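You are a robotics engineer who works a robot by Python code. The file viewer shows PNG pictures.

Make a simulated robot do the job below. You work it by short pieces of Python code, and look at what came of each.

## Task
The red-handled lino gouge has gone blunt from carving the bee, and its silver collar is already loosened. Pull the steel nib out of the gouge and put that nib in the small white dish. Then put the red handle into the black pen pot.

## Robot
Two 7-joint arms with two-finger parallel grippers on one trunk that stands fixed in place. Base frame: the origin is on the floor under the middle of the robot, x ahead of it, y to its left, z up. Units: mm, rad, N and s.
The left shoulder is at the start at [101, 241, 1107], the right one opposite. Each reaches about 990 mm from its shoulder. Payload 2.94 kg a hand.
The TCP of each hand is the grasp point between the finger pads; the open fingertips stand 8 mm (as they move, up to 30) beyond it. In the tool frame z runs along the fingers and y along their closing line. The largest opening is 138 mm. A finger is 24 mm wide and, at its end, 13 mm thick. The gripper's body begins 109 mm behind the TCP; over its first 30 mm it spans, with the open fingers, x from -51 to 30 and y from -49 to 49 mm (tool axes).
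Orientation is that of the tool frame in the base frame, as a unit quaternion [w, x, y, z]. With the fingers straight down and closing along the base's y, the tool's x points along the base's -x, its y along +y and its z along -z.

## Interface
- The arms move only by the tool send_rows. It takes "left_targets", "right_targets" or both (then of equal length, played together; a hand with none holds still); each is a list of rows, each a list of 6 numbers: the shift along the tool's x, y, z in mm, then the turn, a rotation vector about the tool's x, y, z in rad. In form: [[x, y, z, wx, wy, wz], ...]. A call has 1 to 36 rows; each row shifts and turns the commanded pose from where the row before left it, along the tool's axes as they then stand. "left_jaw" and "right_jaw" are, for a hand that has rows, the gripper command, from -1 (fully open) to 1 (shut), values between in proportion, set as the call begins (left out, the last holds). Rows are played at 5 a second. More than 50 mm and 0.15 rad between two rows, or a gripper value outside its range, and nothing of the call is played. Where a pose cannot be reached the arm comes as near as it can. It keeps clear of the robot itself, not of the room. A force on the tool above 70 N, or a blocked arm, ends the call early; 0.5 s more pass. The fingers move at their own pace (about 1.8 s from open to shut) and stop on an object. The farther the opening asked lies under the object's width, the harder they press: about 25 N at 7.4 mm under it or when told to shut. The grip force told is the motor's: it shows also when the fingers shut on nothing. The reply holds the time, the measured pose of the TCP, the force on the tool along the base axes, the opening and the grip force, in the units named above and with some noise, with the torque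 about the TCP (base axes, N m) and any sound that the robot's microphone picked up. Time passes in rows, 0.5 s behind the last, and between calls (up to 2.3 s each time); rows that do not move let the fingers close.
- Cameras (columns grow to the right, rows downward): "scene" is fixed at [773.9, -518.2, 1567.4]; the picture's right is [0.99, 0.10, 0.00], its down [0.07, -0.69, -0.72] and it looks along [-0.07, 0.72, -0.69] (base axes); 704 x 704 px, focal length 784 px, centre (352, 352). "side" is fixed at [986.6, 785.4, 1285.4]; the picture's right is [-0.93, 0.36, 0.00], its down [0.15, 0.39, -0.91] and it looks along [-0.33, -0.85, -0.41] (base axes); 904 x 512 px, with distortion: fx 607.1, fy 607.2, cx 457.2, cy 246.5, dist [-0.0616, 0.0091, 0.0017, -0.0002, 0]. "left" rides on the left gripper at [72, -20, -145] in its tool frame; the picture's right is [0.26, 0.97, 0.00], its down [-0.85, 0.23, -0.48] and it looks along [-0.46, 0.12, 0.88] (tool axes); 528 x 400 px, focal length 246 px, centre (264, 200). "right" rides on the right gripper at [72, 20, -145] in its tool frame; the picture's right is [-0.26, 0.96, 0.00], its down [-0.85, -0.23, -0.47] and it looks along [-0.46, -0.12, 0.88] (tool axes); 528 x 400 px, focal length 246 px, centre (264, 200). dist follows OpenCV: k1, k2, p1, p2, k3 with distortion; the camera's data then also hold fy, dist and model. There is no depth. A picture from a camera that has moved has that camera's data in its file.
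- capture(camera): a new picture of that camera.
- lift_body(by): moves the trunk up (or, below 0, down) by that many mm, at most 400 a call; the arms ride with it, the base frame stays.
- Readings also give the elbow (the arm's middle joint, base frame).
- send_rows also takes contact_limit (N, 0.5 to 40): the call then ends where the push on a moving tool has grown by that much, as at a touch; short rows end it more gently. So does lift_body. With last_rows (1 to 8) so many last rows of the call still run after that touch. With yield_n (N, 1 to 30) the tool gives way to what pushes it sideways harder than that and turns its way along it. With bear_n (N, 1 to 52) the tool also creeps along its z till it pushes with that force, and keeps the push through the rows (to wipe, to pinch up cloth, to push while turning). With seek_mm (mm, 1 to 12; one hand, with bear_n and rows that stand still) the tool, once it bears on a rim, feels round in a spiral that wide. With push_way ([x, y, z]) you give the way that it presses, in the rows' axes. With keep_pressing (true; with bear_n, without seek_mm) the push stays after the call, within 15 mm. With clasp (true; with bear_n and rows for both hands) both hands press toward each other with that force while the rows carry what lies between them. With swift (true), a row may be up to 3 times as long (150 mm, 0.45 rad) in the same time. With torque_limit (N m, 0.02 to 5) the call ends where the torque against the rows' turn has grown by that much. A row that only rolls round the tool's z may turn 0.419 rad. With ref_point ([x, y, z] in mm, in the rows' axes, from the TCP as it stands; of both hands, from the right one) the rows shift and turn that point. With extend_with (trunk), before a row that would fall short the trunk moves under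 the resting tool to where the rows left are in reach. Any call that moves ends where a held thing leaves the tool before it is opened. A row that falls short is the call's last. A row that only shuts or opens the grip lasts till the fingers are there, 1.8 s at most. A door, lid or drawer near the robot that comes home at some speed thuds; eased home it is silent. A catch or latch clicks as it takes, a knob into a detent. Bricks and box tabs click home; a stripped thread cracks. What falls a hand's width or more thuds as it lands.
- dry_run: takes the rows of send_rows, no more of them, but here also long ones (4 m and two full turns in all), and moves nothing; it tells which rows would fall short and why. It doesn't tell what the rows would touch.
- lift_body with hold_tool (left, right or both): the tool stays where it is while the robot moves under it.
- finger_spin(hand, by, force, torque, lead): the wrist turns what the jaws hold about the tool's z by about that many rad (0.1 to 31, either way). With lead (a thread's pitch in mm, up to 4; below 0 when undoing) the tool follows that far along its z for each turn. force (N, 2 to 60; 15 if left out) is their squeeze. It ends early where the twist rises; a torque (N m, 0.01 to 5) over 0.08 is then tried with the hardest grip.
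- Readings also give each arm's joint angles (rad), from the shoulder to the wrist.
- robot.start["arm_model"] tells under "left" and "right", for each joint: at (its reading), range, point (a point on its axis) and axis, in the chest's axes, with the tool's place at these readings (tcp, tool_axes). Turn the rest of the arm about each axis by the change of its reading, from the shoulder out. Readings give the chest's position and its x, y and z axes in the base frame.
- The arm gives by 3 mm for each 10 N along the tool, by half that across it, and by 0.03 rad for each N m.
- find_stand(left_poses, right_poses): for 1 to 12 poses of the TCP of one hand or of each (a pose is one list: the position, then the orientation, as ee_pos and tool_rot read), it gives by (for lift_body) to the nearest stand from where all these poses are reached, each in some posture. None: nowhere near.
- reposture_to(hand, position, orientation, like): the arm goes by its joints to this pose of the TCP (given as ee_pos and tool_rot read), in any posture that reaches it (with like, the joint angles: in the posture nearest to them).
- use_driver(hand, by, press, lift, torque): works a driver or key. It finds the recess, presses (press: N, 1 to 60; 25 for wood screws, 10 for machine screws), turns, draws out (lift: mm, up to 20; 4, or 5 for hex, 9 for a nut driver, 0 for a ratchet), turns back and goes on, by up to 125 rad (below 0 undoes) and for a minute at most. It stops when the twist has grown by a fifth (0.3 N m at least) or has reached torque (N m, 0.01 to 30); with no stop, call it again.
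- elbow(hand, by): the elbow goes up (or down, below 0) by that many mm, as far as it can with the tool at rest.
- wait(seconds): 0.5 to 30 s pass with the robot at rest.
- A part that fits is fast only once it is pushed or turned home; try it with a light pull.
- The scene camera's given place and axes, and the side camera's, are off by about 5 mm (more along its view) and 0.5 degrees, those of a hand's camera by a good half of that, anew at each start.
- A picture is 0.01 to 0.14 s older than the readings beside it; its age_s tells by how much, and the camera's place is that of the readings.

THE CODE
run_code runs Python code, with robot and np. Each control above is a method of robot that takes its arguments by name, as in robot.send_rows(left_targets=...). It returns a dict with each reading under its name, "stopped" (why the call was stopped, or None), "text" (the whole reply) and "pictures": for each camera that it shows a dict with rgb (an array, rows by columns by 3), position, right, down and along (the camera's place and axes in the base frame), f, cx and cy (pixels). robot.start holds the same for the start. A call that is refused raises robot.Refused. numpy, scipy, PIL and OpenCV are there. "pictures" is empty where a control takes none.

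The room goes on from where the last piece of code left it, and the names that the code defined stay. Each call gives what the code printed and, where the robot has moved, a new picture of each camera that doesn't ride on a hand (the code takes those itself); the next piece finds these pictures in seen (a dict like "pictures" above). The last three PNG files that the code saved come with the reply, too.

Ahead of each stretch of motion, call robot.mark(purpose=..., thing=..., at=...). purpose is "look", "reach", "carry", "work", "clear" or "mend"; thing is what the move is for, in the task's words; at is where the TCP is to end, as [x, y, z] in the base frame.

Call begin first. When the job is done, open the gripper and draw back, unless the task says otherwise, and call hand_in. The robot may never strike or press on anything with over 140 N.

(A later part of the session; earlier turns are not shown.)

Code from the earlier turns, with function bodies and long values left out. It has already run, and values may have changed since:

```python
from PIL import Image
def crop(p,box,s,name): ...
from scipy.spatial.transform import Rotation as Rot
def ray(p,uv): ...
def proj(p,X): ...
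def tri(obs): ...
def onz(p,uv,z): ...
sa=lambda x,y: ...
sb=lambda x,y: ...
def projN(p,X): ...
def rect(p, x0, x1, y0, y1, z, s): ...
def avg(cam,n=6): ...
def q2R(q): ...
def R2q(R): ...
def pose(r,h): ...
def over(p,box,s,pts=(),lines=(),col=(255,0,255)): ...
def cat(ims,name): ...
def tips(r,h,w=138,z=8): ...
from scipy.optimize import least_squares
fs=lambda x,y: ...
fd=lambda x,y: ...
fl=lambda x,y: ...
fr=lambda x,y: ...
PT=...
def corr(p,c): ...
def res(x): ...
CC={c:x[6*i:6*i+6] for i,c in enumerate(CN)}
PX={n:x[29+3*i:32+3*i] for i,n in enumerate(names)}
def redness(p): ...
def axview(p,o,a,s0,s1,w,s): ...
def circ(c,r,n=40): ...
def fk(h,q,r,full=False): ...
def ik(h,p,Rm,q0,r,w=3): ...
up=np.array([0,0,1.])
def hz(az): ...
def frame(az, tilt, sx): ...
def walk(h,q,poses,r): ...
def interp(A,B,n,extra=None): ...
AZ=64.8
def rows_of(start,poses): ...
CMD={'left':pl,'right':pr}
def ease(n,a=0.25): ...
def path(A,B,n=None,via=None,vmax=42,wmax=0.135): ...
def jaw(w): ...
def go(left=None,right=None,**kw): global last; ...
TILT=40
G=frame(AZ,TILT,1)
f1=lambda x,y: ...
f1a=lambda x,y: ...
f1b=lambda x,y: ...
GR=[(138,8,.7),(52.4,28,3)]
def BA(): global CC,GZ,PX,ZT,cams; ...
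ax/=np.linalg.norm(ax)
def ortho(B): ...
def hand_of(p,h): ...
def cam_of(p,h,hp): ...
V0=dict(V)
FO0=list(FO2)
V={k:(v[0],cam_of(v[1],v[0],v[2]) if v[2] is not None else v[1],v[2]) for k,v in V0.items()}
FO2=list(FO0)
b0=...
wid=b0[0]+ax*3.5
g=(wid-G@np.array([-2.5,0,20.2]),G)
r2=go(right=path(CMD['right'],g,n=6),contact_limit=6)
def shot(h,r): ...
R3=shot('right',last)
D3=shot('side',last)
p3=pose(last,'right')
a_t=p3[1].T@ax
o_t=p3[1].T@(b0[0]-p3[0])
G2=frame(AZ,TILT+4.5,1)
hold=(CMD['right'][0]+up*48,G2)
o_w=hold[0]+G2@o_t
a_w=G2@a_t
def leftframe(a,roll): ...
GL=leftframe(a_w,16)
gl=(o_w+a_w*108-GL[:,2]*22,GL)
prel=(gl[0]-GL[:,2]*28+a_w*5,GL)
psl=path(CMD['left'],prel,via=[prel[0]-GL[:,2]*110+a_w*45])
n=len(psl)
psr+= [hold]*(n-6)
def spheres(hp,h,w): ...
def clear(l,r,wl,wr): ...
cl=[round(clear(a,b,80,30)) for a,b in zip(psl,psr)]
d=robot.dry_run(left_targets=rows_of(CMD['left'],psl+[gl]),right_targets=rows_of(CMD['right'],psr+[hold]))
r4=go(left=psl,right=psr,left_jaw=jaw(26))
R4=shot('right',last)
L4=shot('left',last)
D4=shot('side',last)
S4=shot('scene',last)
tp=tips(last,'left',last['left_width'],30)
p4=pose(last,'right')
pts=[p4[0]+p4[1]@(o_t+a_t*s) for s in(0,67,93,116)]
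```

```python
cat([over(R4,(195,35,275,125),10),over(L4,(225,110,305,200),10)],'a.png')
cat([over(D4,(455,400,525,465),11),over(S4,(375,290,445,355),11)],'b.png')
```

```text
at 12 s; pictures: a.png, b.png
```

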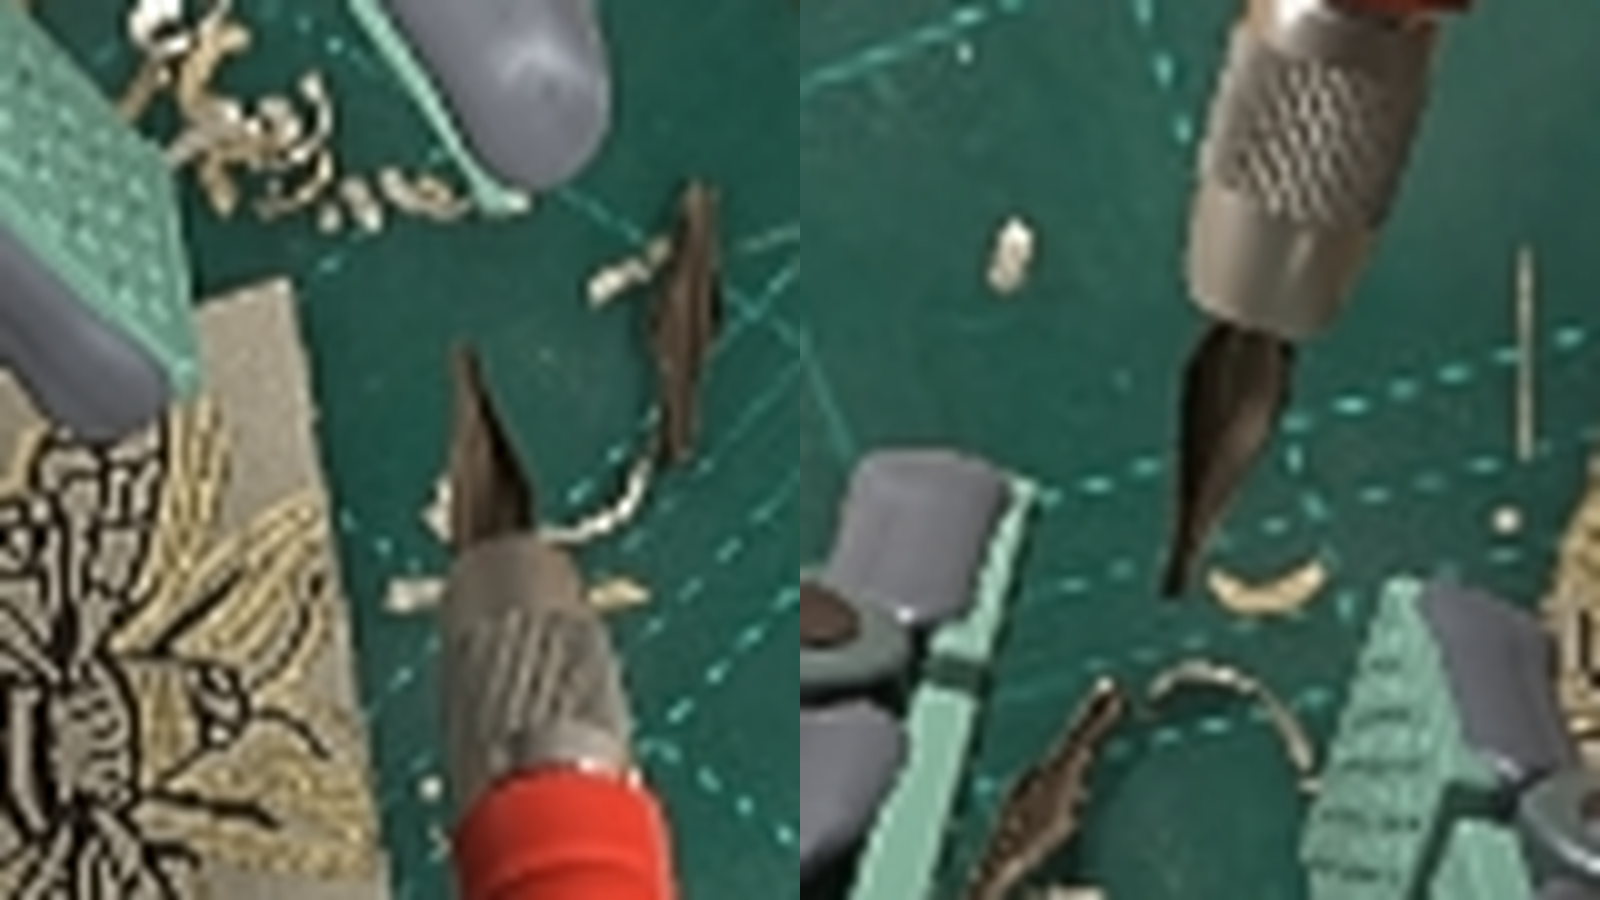

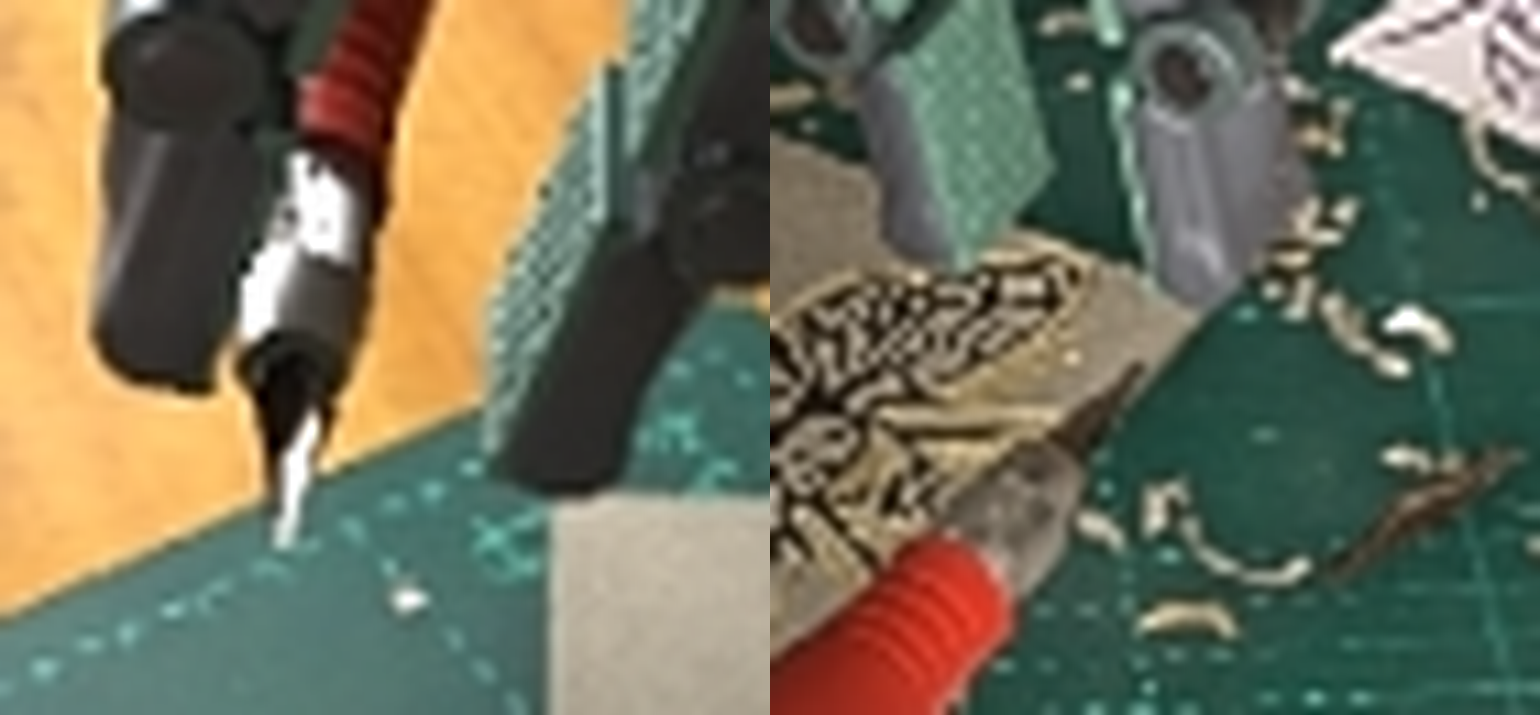

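```python
gr=lambda x,y:(195+x/10,35+y/10); gL=lambda x,y:(225+(x-800)/10,110+y/10); gd=lambda x,y:(455+x/11,400+y/11); gs=lambda x,y:(375+(x-770)/11,290+y/11)
hr=lambda x,y:(180+x/4,y/4); hl=lambda x,y:(160+(x-720)/4,20+y/4)
l4=pose(r4,'left')
V['R4']=('right',cam_of(R4,'right',p4),p4); V['L4']=('left',cam_of(L4,'left',l4),l4)
PT['chip'][1].update({'R4':hr(443,424),'L4':gL(1011,256)}); PT['pentip'][1]['L4']=hl(1148,123); PT['matc2'][1]['L4']=hl(771,436); PT['lino1'][1]['L4']=hl(1402,276); PT['lino5'][1]['R4']=gr(289,276)
PT['tip4']=(None,{'R4':gr(464,343),'L4':gL(1169,599),'D':gd(284,547),'S':gs(1142,366)})
GR.append((26.3,29.5,1))
FO2+=[('R4',l4,(1,1,0),gr(199,385),2),('R4',l4,(-1,1,0),gr(171,160),2),('R4',l4,(1,-1,0),gr(480,211),2),
('L4',l4,(1,-1,0),gL(1037,484),2),('L4',l4,(1,1,0),gL(1389,577),2),('L4',l4,(-1,1,0),gL(1303,850),2),
('D',l4,(-1,1,0),gd(481,470),2),('D',l4,(-1,-1,0),gd(213,394),2),('S',l4,(1,1,0),gs(968,268),2),('S',l4,(-1,1,0),gs(1055,168),2)]
BA()
c4={'R':cams['R4'],'L':cams['L4'],'D':dict(cams['D'],rgb=D4['rgb']),'S':dict(cams['S'],rgb=S4['rgb'])}
print('tip',PX['tip4'],tri([(cams[k],uv) for k,uv in PT['tip4'][1].items()]))
for c in((1,1,0),(-1,1,0),(1,-1,0)):
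    X=tri([(cams[k],uv) for k,hp,cc,uv,gi in FO2 if gi==2 and cc==c]); print(c,l4[1].T@(X[0]-l4[0]),X[1])
cf=tri([(c4['L'],gL(1253,319)),(c4['D'],gd(289,372)),(c4['R'],gr(510,565))]);print('collar front',cf)
re=tri([(c4['L'],hl(1204,352)),(c4['R'],hr(284,468))]);print('red end',re)
o4=p4[0]+p4[1]@o_t; a4=cf[0]-o4; print(o4,np.linalg.norm(a4)); a4/=np.linalg.norm(a4); print(a4,np.degrees(np.arctan2(a4[1],a4[0])))
Image.fromarray(np.vstack([axview(c4[k],cf[0],a4,-115,35,20,8) for k in 'LRSD'])).save('a.png')
```

```text
{'scene': array([ 1.934,  3.787, -3.93 ,  0.004,  0.01 , -0.005]), 'side': array([-0.317,  5.753,  0.35 , -0.002, -0.002, -0.003]), 'left': array([ 1.536,  0.883,  2.857,  0.003, -0.001, -0.004]), 'right': array([ 1.368,  1.751, -2.941,  0.005,  0.002, -0.001])} 
 [749.324  11.647  33.566  69.598   8.012  26.81   29.122  13.327  28.969] [0.813 0.13  0.332 0.257 0.542 0.329 0.854 0.248 0.545] 0.7403365785995379 5.048988082900678
tip [784.118 332.592 812.786] (array([784.099, 332.559, 812.747]), [array([-0.,  0.]), array([ 0.1, -0.2]), array([-0.1,  0.1]), array([ 0. , -0.1])])
(1, 1, 0) [11.586 13.155 28.802] [array([ 0.3, -0.5]), array([ 0.3, -0. ]), array([-0.1,  0.1])]
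(-1, 1, 0) [-11.962  12.991  29.055] [array([-0.3, -0.4]), array([-0.4, -0.2]), array([0.2, 0.1]), array([-0.1,  0.2])]
(1, -1, 0) [ 11.739 -13.657  28.517] [array([ 0.2, -0.3]), array([ 0.3, -0.1])]
collar front (array([773.644, 310.288, 812.934]), [array([-0.4, -0. ]), array([0.2, 0. ]), array([-0. ,  0.2])])
red end (array([761.735, 286.46 , 813.595]), [array([-0.8,  0.2]), array([-0.6,  0.6])])
[734.167 228.731 813.468] 90.61069607622593
[ 0.436  0.9   -0.006] 64.17152515609651
at 12 s; pictures: a.png
```

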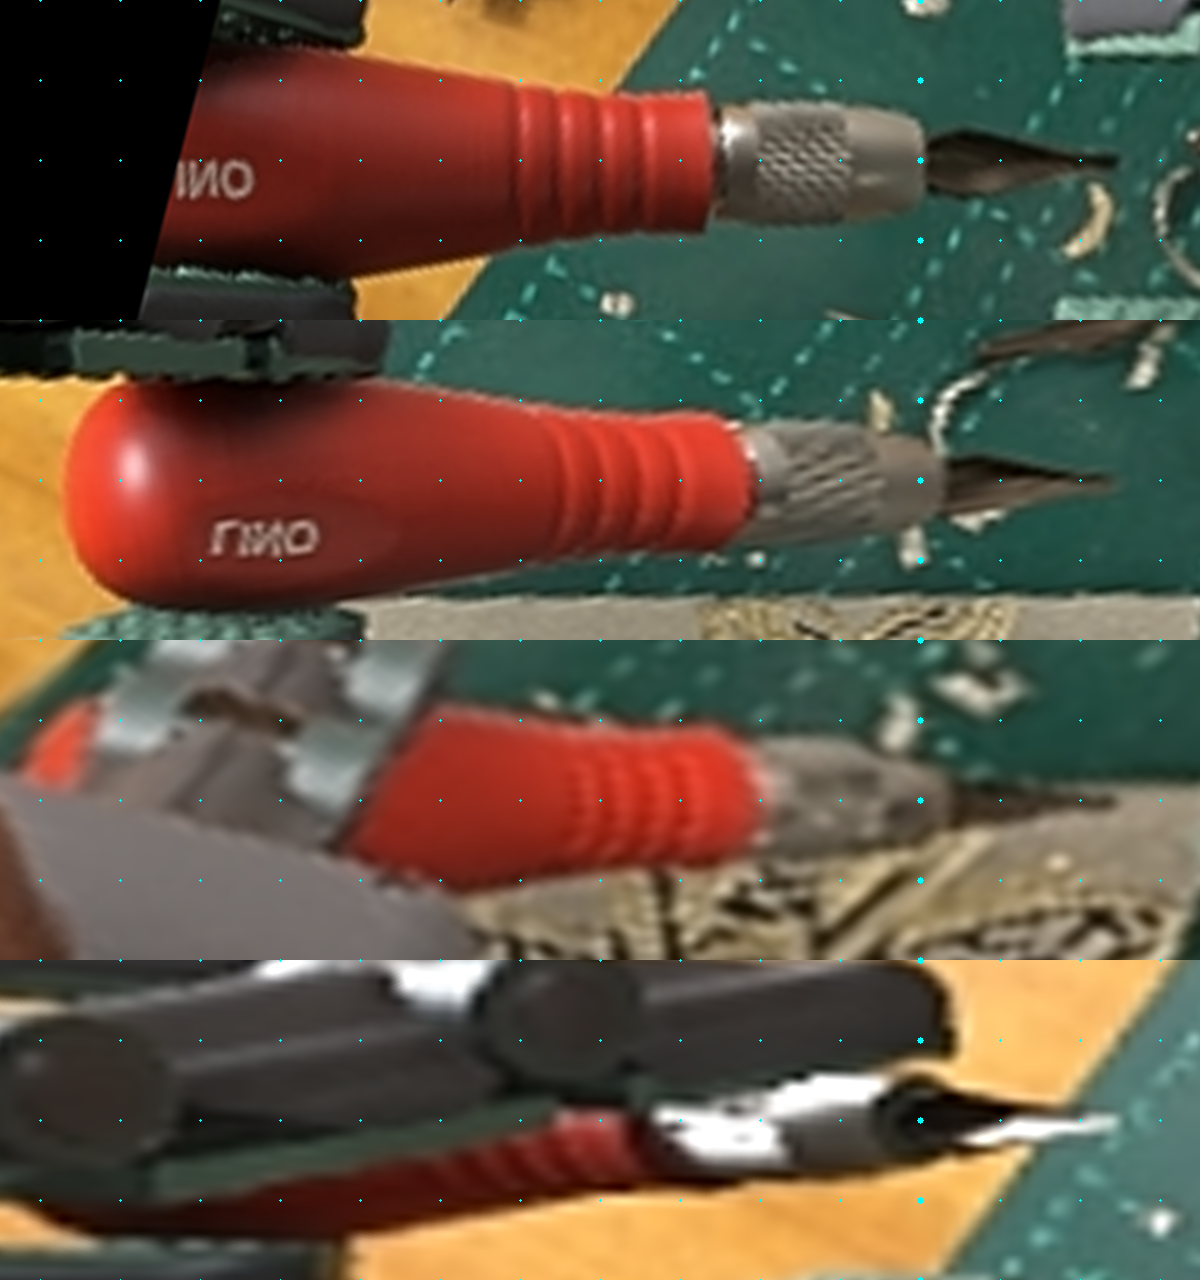

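```python
a4=PX['tip4']-o4; a4/=np.linalg.norm(a4)
GL=leftframe(a4,16); gl=(cf[0]+a4*14.2-GL[:,2]*21,GL); print(gl[0])
CMD['left']=l4
robot.mark(purpose='reach',thing='steel nib of the gouge',at=[float(v) for v in gl[0]])
r5=go(left=path(l4,gl,n=5))
R5=shot('right',last);L5=shot('left',last);D5=shot('side',last);S5=shot('scene',last)
l5=pose(last,'left');tp=tips(last,'left',last['left_width'],29); pts=[cf[0],PX['tip4']]
print([l5[1].T@(X-l5[0]) for X in pts])
cat([over(R5,(205,40,285,130),9,tp+pts,col=(0,255,255)),over(L5,(230,130,310,220),9,tp+pts,col=(0,255,255))],'a.png')
cat([over(D5,(450,405,520,470),10,tp+pts),over(S5,(370,295,440,360),10,tp+pts)],'b.png')
```

```text
[774.633 325.701 833.036]
left pos [775.7 323.9 833.1] err [ 1.067 -1.801  0.064] roterr [-0.004 -0.005  0.005]
stopped None t 13.6
  left F [-0.2, -0.1, -0.6] T [0.02, -0.01, 0.01] w 26.3 g 0.0
  right F [-0.3, -0.7, -0.8] T [0.0, 0.01, -0.02] w 30.1 g 24.9
  > left joints allow a turn about the tool's z of: [4.712, -1.222]
[array([13.036,  1.881, 20.56 ]), array([-11.606,   1.978,  20.506])]
at 14 s; pictures: scene, side, a.png, b.png
```

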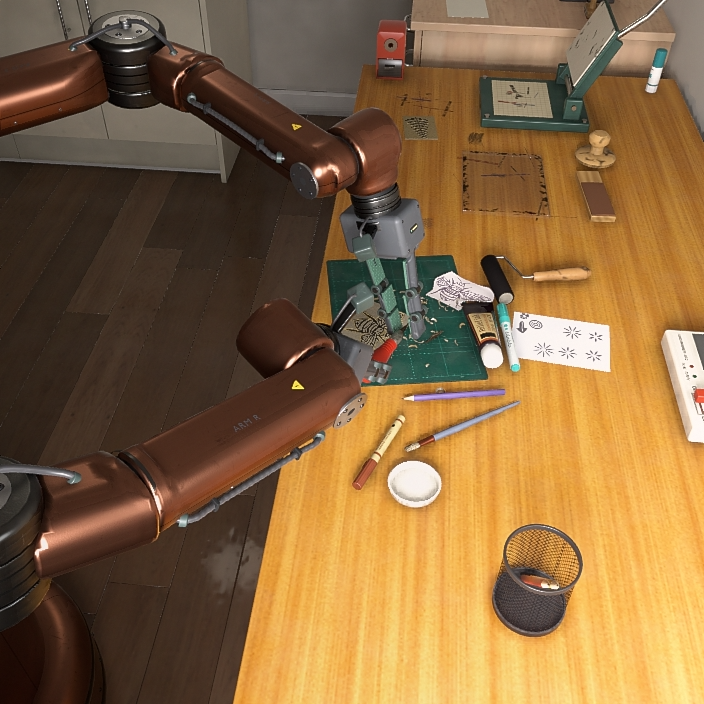

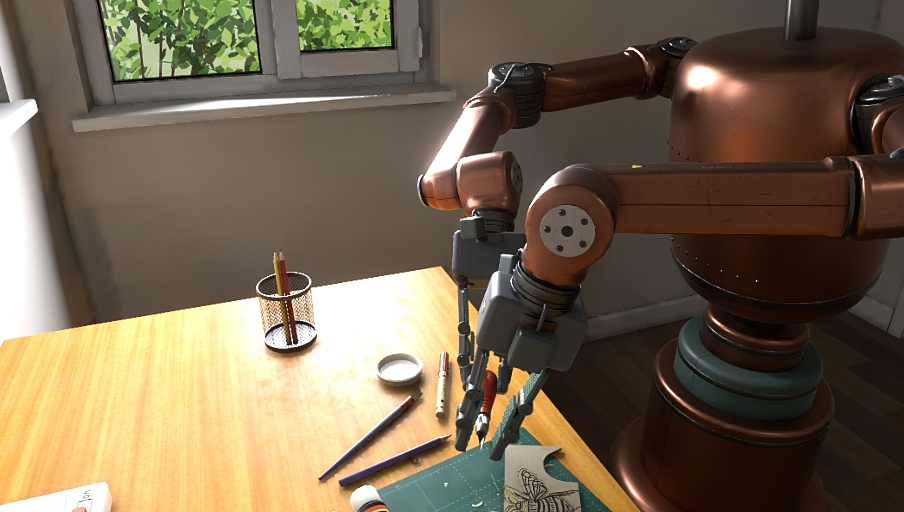

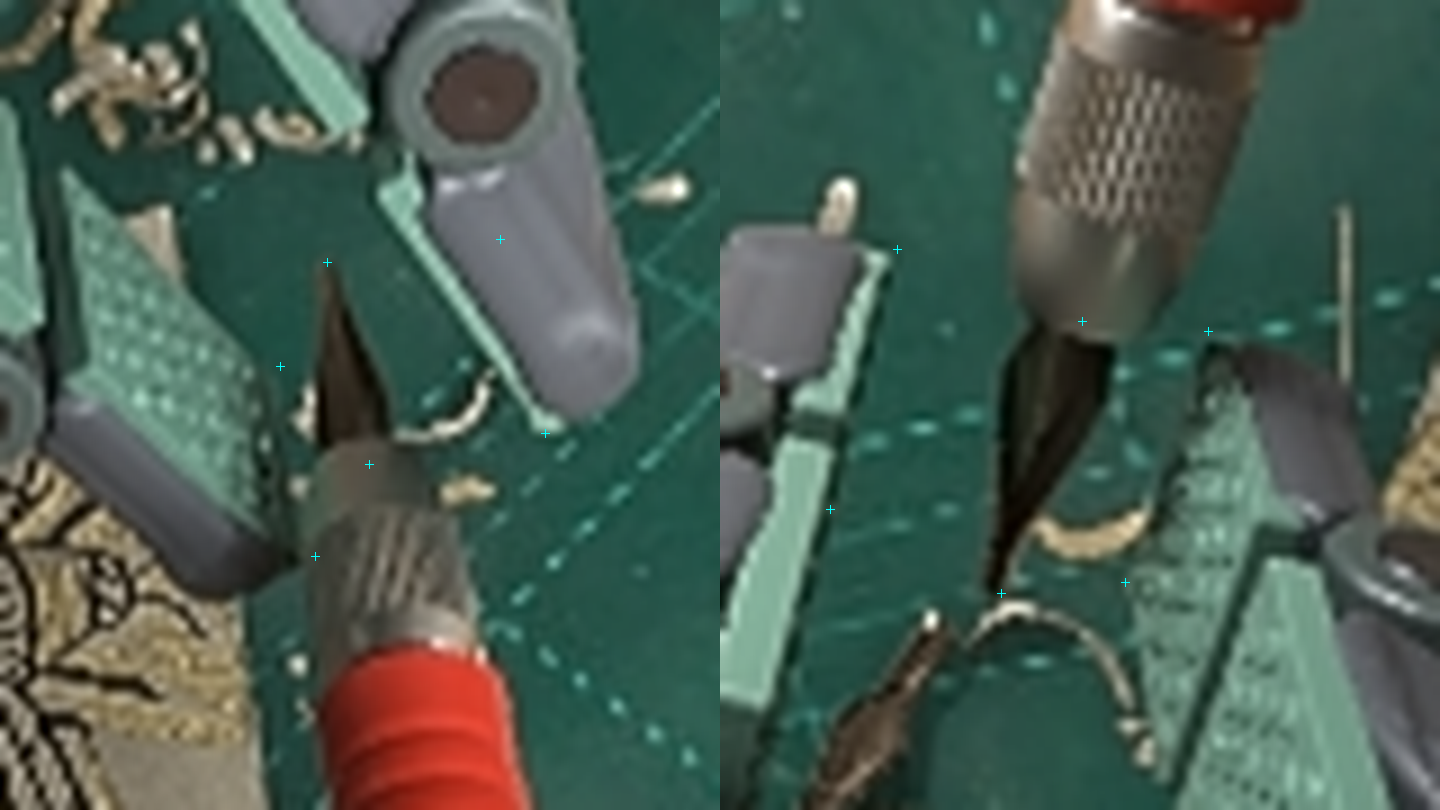

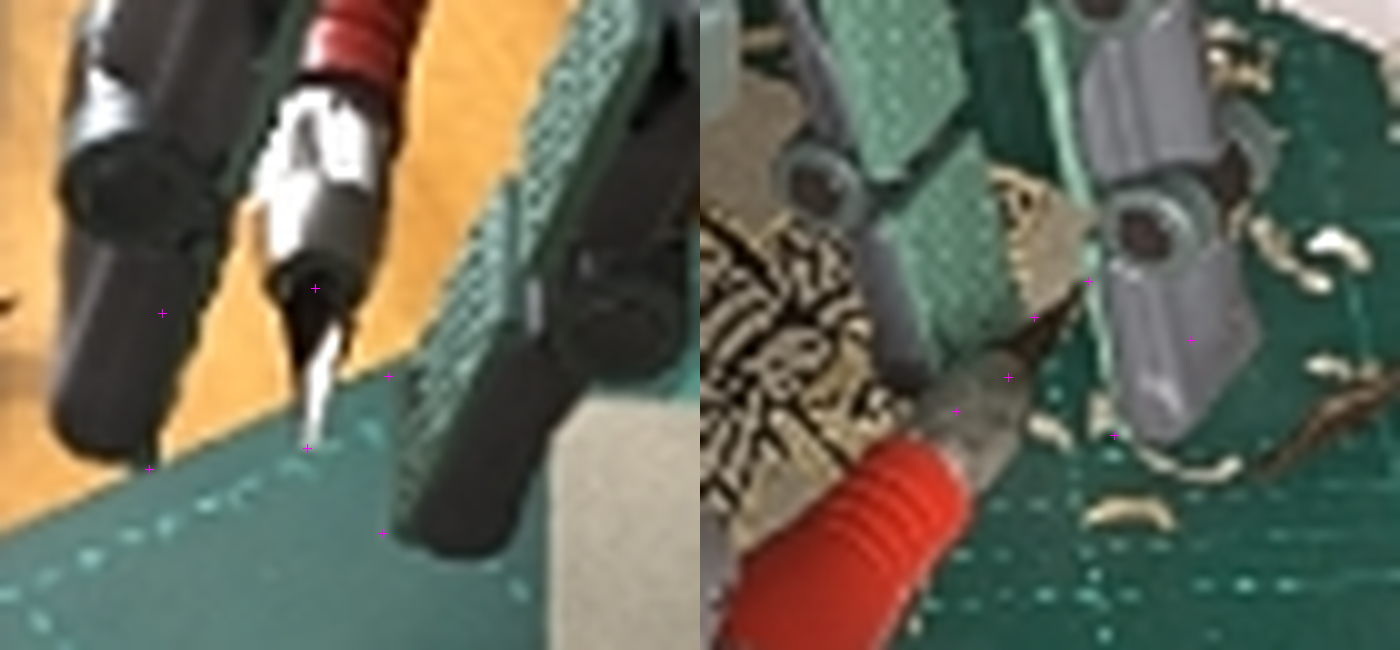

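```python
CMD['left']=l5
gl2=(l5[0]+l5[1]@np.array([-0.9,1.3,0]),l5[1])
robot.mark(purpose='reach',thing='steel nib of the gouge',at=[float(v) for v in gl2[0]])
r6=go(left=[gl2]*3,left_jaw=1)
R6=shot('right',last);L6=shot('left',last);D6=shot('side',last);S6=shot('scene',last)
l6=pose(last,'left');tp=tips(last,'left',last['left_width'],27.5); pts=[cf[0],PX['tip4']]
print([l6[1].T@(X-l6[0]) for X in pts])
cat([over(R6,(205,40,285,130),9,tp+pts,col=(0,255,255)),over(L6,(230,130,310,220),9,tp+pts,col=(0,255,255))],'a.png')
cat([over(D6,(450,405,520,470),10,tp+pts),over(S6,(370,295,440,360),10,tp+pts)],'b.png')
```

```text
left pos [775.4 327.  833.9] err [0.442 1.754 1.172] roterr [-0.001  0.002  0.001]
stopped None t 14.2
  left F [-0.4, -1.3, 0.5] T [0.01, 0.0, -0.01] w 8.7 g 16.5
  right F [0.2, 0.8, 0.0] T [0.01, 0.0, -0.05] w 30.1 g 25.3
  > left joints allow a turn about the tool's z of: [4.712, -1.222]
[array([15.669,  0.579, 21.82 ]), array([-8.973,  0.629, 21.73 ])]
at 14 s; pictures: scene, side, a.png, b.png
```

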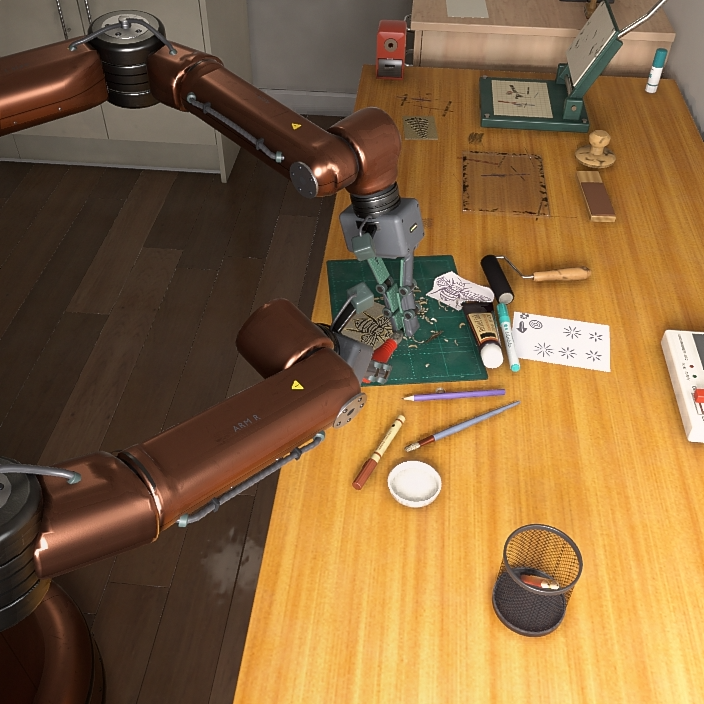

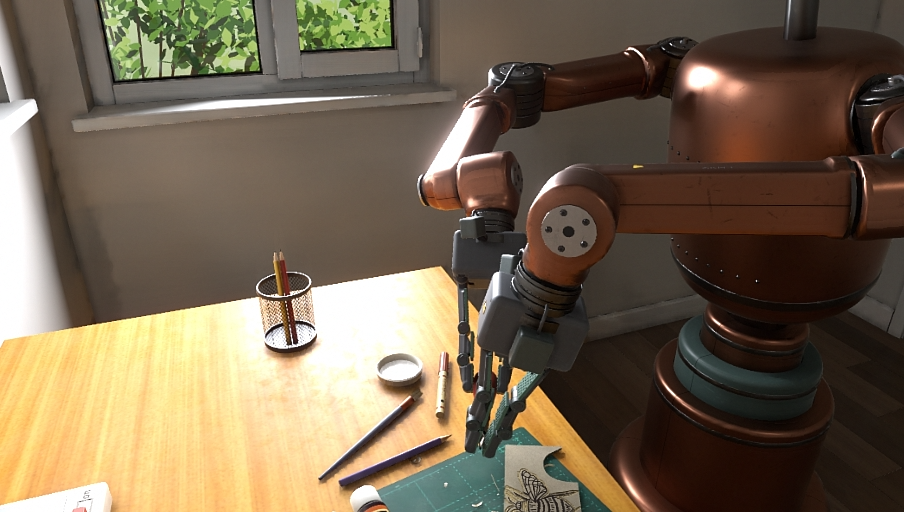

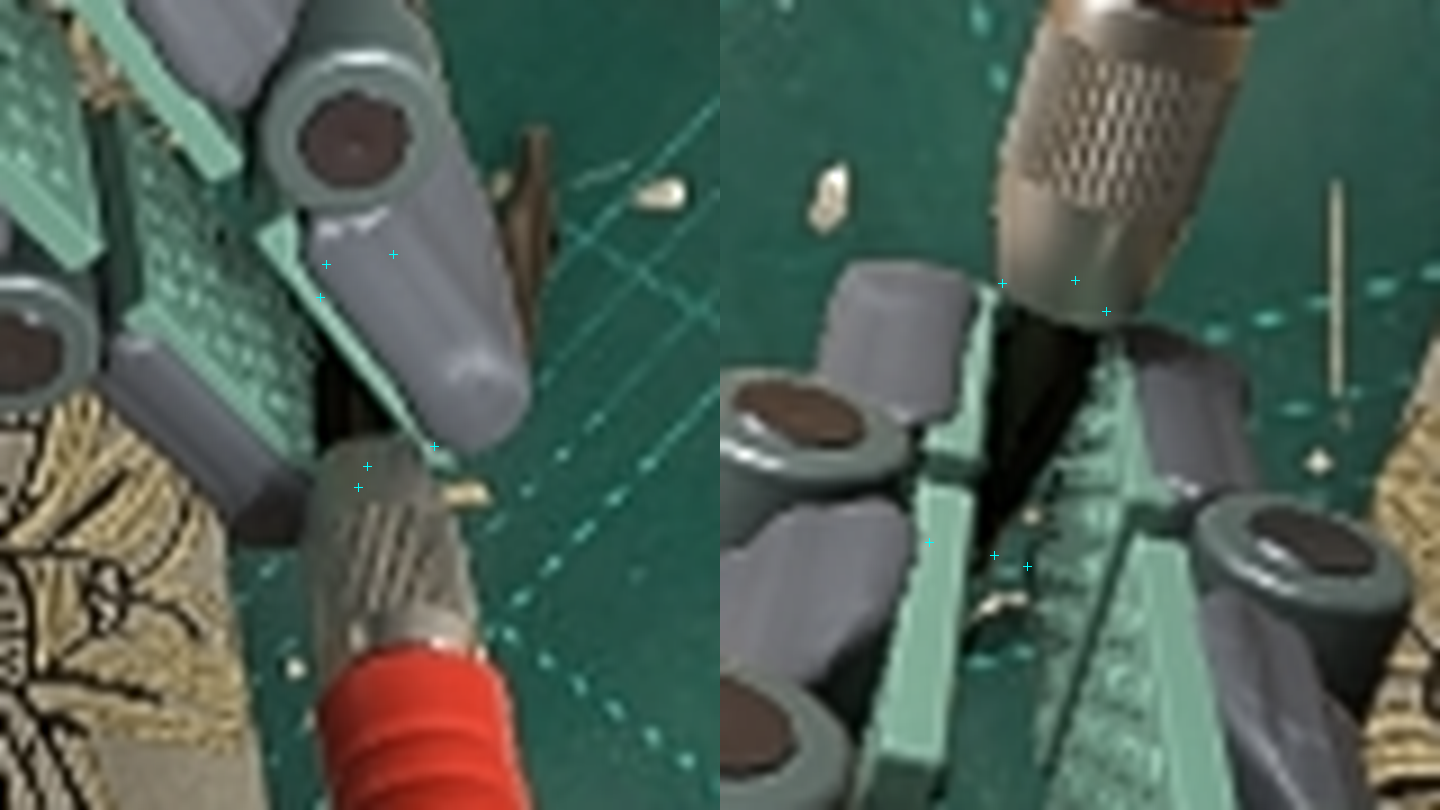

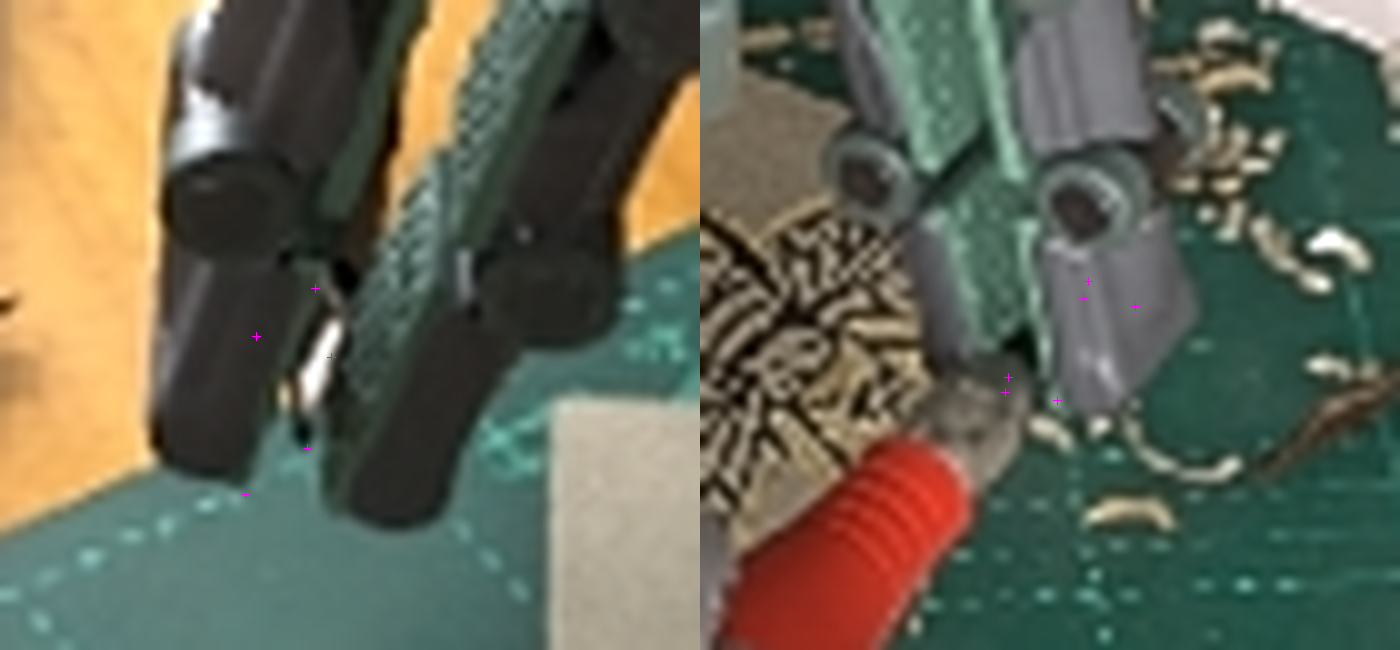

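```python
CMD['left']=l6
out=(l6[0]+a4*30,l6[1])
robot.mark(purpose='work',thing='steel nib of the gouge',at=[float(v) for v in out[0]])
r7=go(left=[(l6[0]+a4*s,l6[1]) for s in(1,3,6,10,15,20,25,30)],contact_limit=22)
R7=shot('right',last);L7=shot('left',last);D7=shot('side',last);S7=shot('scene',last)
l7=pose(last,'left');tp=tips(last,'left',last['left_width'],27.5); pts=[l7[0]+l7[1]@np.array([s,0,21.5]) for s in(-9.5,15,30)]
cat([over(R7,(195,10,295,130),7,tp+pts,col=(0,255,255)),over(L7,(225,90,325,210),7,tp+pts,col=(0,255,255))],'a.png')
cat([over(D7,(445,410,525,490),8,tp+pts),over(S7,(375,275,455,355),8,tp+pts)],'b.png')
```

```text
left pos [788.4 352.3 832.4] err [-0.002 -1.735 -1.322] roterr [0. 0. 0.]
stopped None t 16.3
  left F [0.3, -0.5, 0.0] T [0.0, 0.02, 0.0] w 8.7 g 24.9
  right F [-0.4, -0.6, -0.5] T [-0.03, 0.0, 0.0] w 30.1 g 25.0
  > left joints allow a turn about the tool's z of: [4.712, -1.222]
  > heard: pop
at 16 s; pictures: scene, side, a.png, b.png
```

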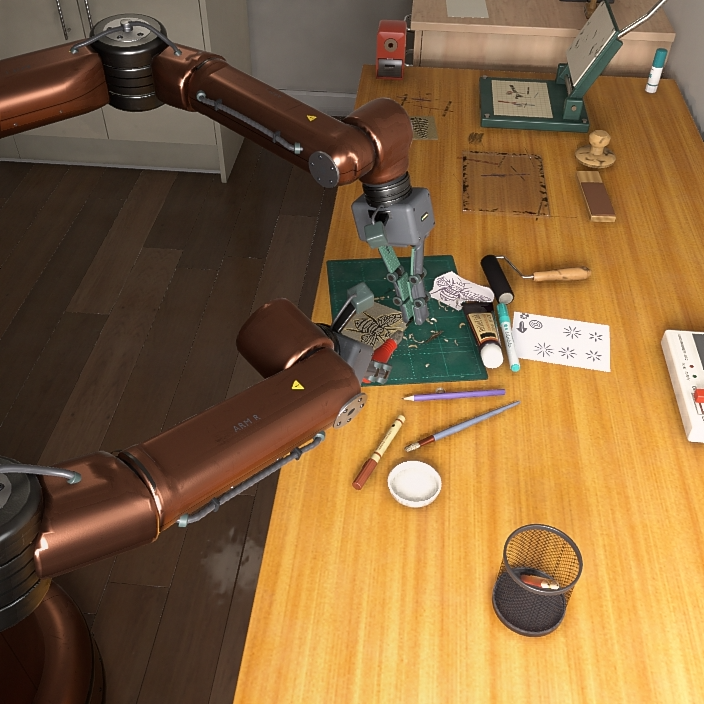

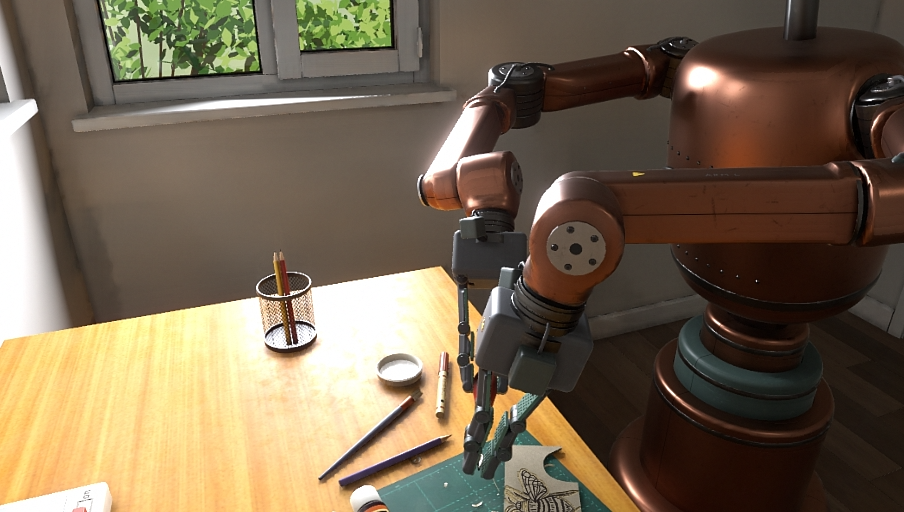

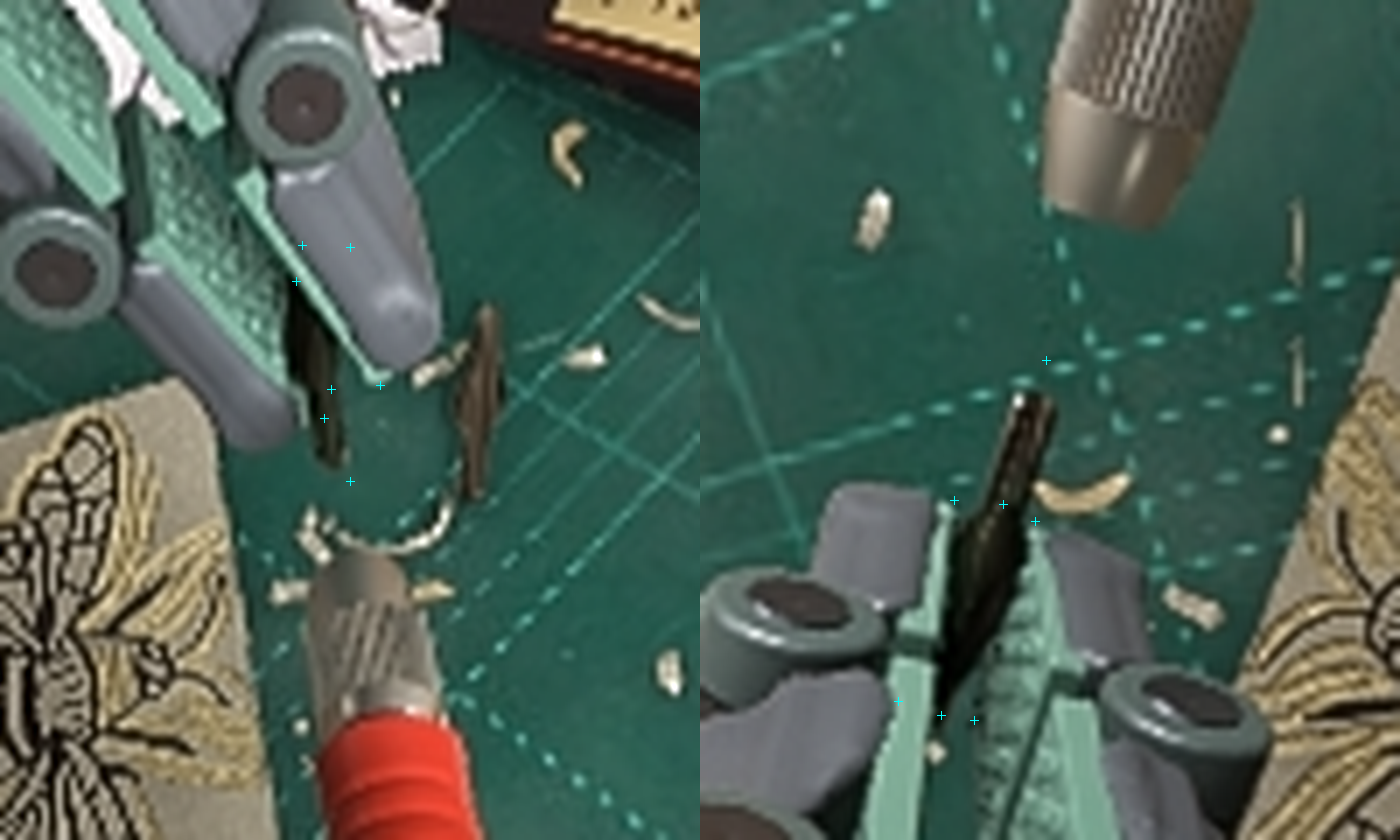

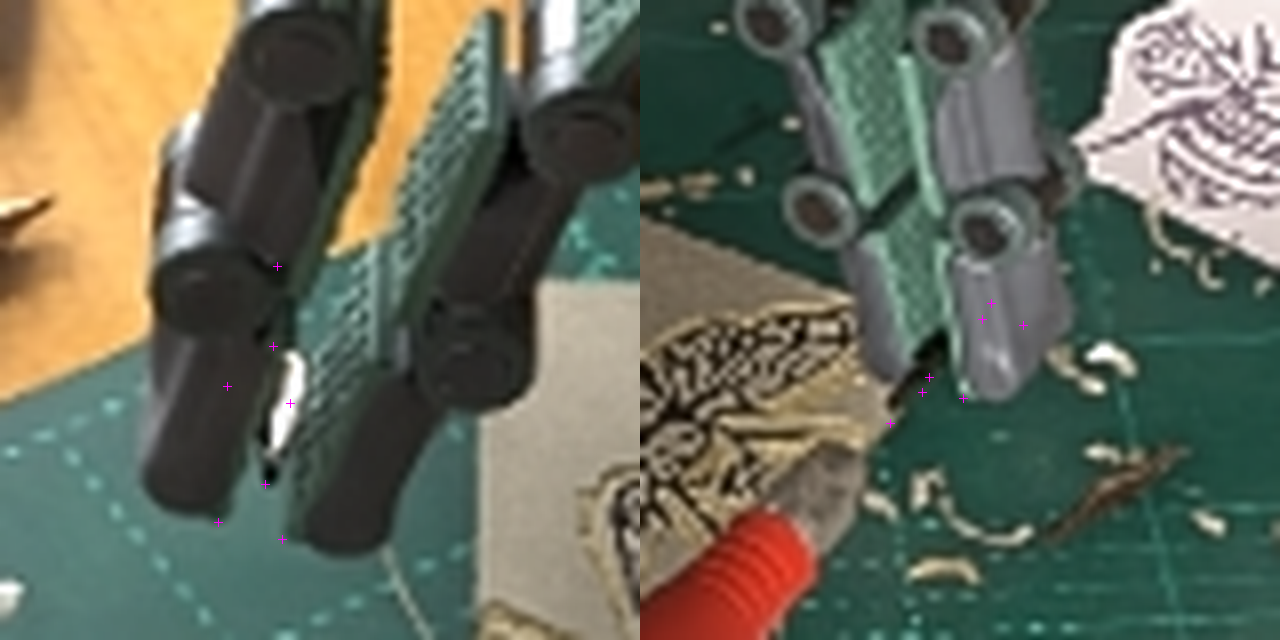

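```python
print(PX['dishc'],PX['potrim'],PX['redtip'],ZT)
# fit dish rim circle from outline points
obs=[('R1',(x/2.5,y/2.5)) for x,y in[(1085,533),(1225,648),(1125,745),(993,625),(1180,563),(1205,710),(1040,713),(1018,562)]]+[('D',fd(x,y)) for x,y in[(398,411),(305,474),(492,465)]]+[('S',(370+x/4,440+y/4)) for x,y in[(172,82),(70,165),(287,175)]]
f=lambda x:[np.linalg.norm(onz(cams[k],uv,x[2])[:2]-x[:2])-x[3] for k,uv in obs]
s=least_squares(f,[806,88,761,34]);print(s.x,s.fun); DC=s.x
ln=[circ(DC[:3],DC[3]),circ([DC[0],DC[1],753],28)]
cat([over(cams['R1'],(385,200,500,310),5,lines=ln),over(cams['D'],(365,340,435,400),8,lines=ln),over(cams['S'],(380,450,450,520),7,lines=ln)],'a.png')
p7=pose(last,'right'); o_t=p7[1].T@(o4-p7[0]); a_t=p7[1].T@a4; print(o_t,a_t)
def align(F,a_goal):
    a=F@a_t; v=np.cross(a,a_goal); return Rot.from_rotvec(v/np.linalg.norm(v)*np.arcsin(np.linalg.norm(v))).as_matrix()@F
ag=np.array([-0.02,-0.09,-1]);ag/=np.linalg.norm(ag)
F=align(frame(5,46,-1),ag)
o_end=np.array([923.5,-50.5,864]); fin=(o_end-F@o_t,F); fa=(fin[0]+up*92,F)
GD=leftframe(hz(64),6); dl=(np.array([DC[0],DC[1],757])-GD@np.array([4,0,28]),GD); da=(dl[0]+up*22,GD)
CMD['right']=p7;CMD['left']=l7
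psr=path(p7,fa,via=[p7[0]+np.array([0,-70,60]),fa[0]+np.array([-70,20,25])]); n=len(psr)
lag=6; psl=[l7]*lag+path(l7,da,n=n-lag+2,via=[l7[0]+np.array([10,-40,15]),da[0]+np.array([0,20,45])]); psr+=[fa]*2
print(n,[round(clear(a,b,9,30)) for a,b in zip(psl,psr)])
q=np.array(last['right_joint angles'])
for a,b in list(zip(psl,psr))[::2]:
    e=b[0]+b[1]@(o_t+a_t*91); A,ra=spheres(a,'left',9); q,er=ik('right',b[0],b[1],q,last)
    print(e.round(),round((np.linalg.norm(A-e,axis=1)-ra).min()),b[1][:,2],q,round(er,1))
print(robot.dry_run(left_targets=rows_of(l7,psl+[dl,dl]),right_targets=rows_of(p7,psr+[fa,fin]))['text'])
```

```text
[805.657  89.268 761.023] [940.523 -60.592 843.977] [ 935.741 -112.542  881.936] 749.3235362916404
[805.193  88.421 762.426  33.47 ] [-0.246 -0.406 -0.406  0.152 -0.208 -0.323 -0.733  0.224  0.671 -0.194  0.072 -0.472  0.792  1.076]
[-5.8    1.12  17.305] [0.711 0.007 0.703]
24 [81, 82, 83, 85, 89, 95, 102, 108, 113, 115, 114, 110, 105, 99, 93, 86, 78, 71, 63, 55, 48, 43, 38, 34, 31, 30]
[772. 309. 814.] 33 [ 0.293  0.626 -0.723] [ 1.64   0.39  -1.474  0.994 -1.269  0.623 -0.369] 0.0
[767. 300. 818.] 44 [ 0.278  0.596 -0.754] [ 1.664  0.402 -1.472  0.991 -1.266  0.686 -0.465] 0.0
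[762. 280. 825.] 63 [ 0.263  0.539 -0.8  ] [ 1.705  0.422 -1.472  0.978 -1.263  0.787 -0.627] 0.0
[761. 247. 833.] 92 [ 0.26   0.453 -0.852] [ 1.761  0.446 -1.48   0.952 -1.269  0.911 -0.85 ] 0.0
[766. 204. 842.] 122 [ 0.278  0.358 -0.891] [ 1.814  0.469 -1.496  0.916 -1.289  1.017 -1.088] 0.0
[778. 157. 850.] 142 [ 0.315  0.263 -0.912] [ 1.862  0.491 -1.519  0.88  -1.323  1.092 -1.329] 0.0
[797. 108. 858.] 153 [ 0.37   0.175 -0.912] [ 1.9    0.511 -1.548  0.851 -1.372  1.132 -1.569] 0.0
[821.  59. 863.] 160 [ 0.439  0.099 -0.893] [ 1.928  0.532 -1.58   0.834 -1.432  1.133 -1.802] 0.0
[849.  14. 867.] 166 [ 0.516  0.041 -0.855] [ 1.944  0.553 -1.614  0.83  -1.5    1.096 -2.022] 0.0
[880. -24. 869.] 173 [ 0.595  0.005 -0.804] [ 1.948  0.569 -1.648  0.837 -1.572  1.028 -2.216] 0.0
[903. -46. 868.] 173 [ 0.653 -0.007 -0.758] [ 1.945  0.578 -1.674  0.845 -1.629  0.961 -2.348] 0.0
[918. -56. 866.] 173 [ 0.686 -0.008 -0.727] [ 1.94   0.579 -1.69   0.85  -1.666  0.914 -2.422] 0.0
[922. -59. 865.] 168 [ 0.694 -0.007 -0.72 ] [ 1.938  0.579 -1.694  0.851 -1.676  0.902 -2.44 ] 0.0
every row is in reach
at 16 s; pictures: scene, side, a.png
```

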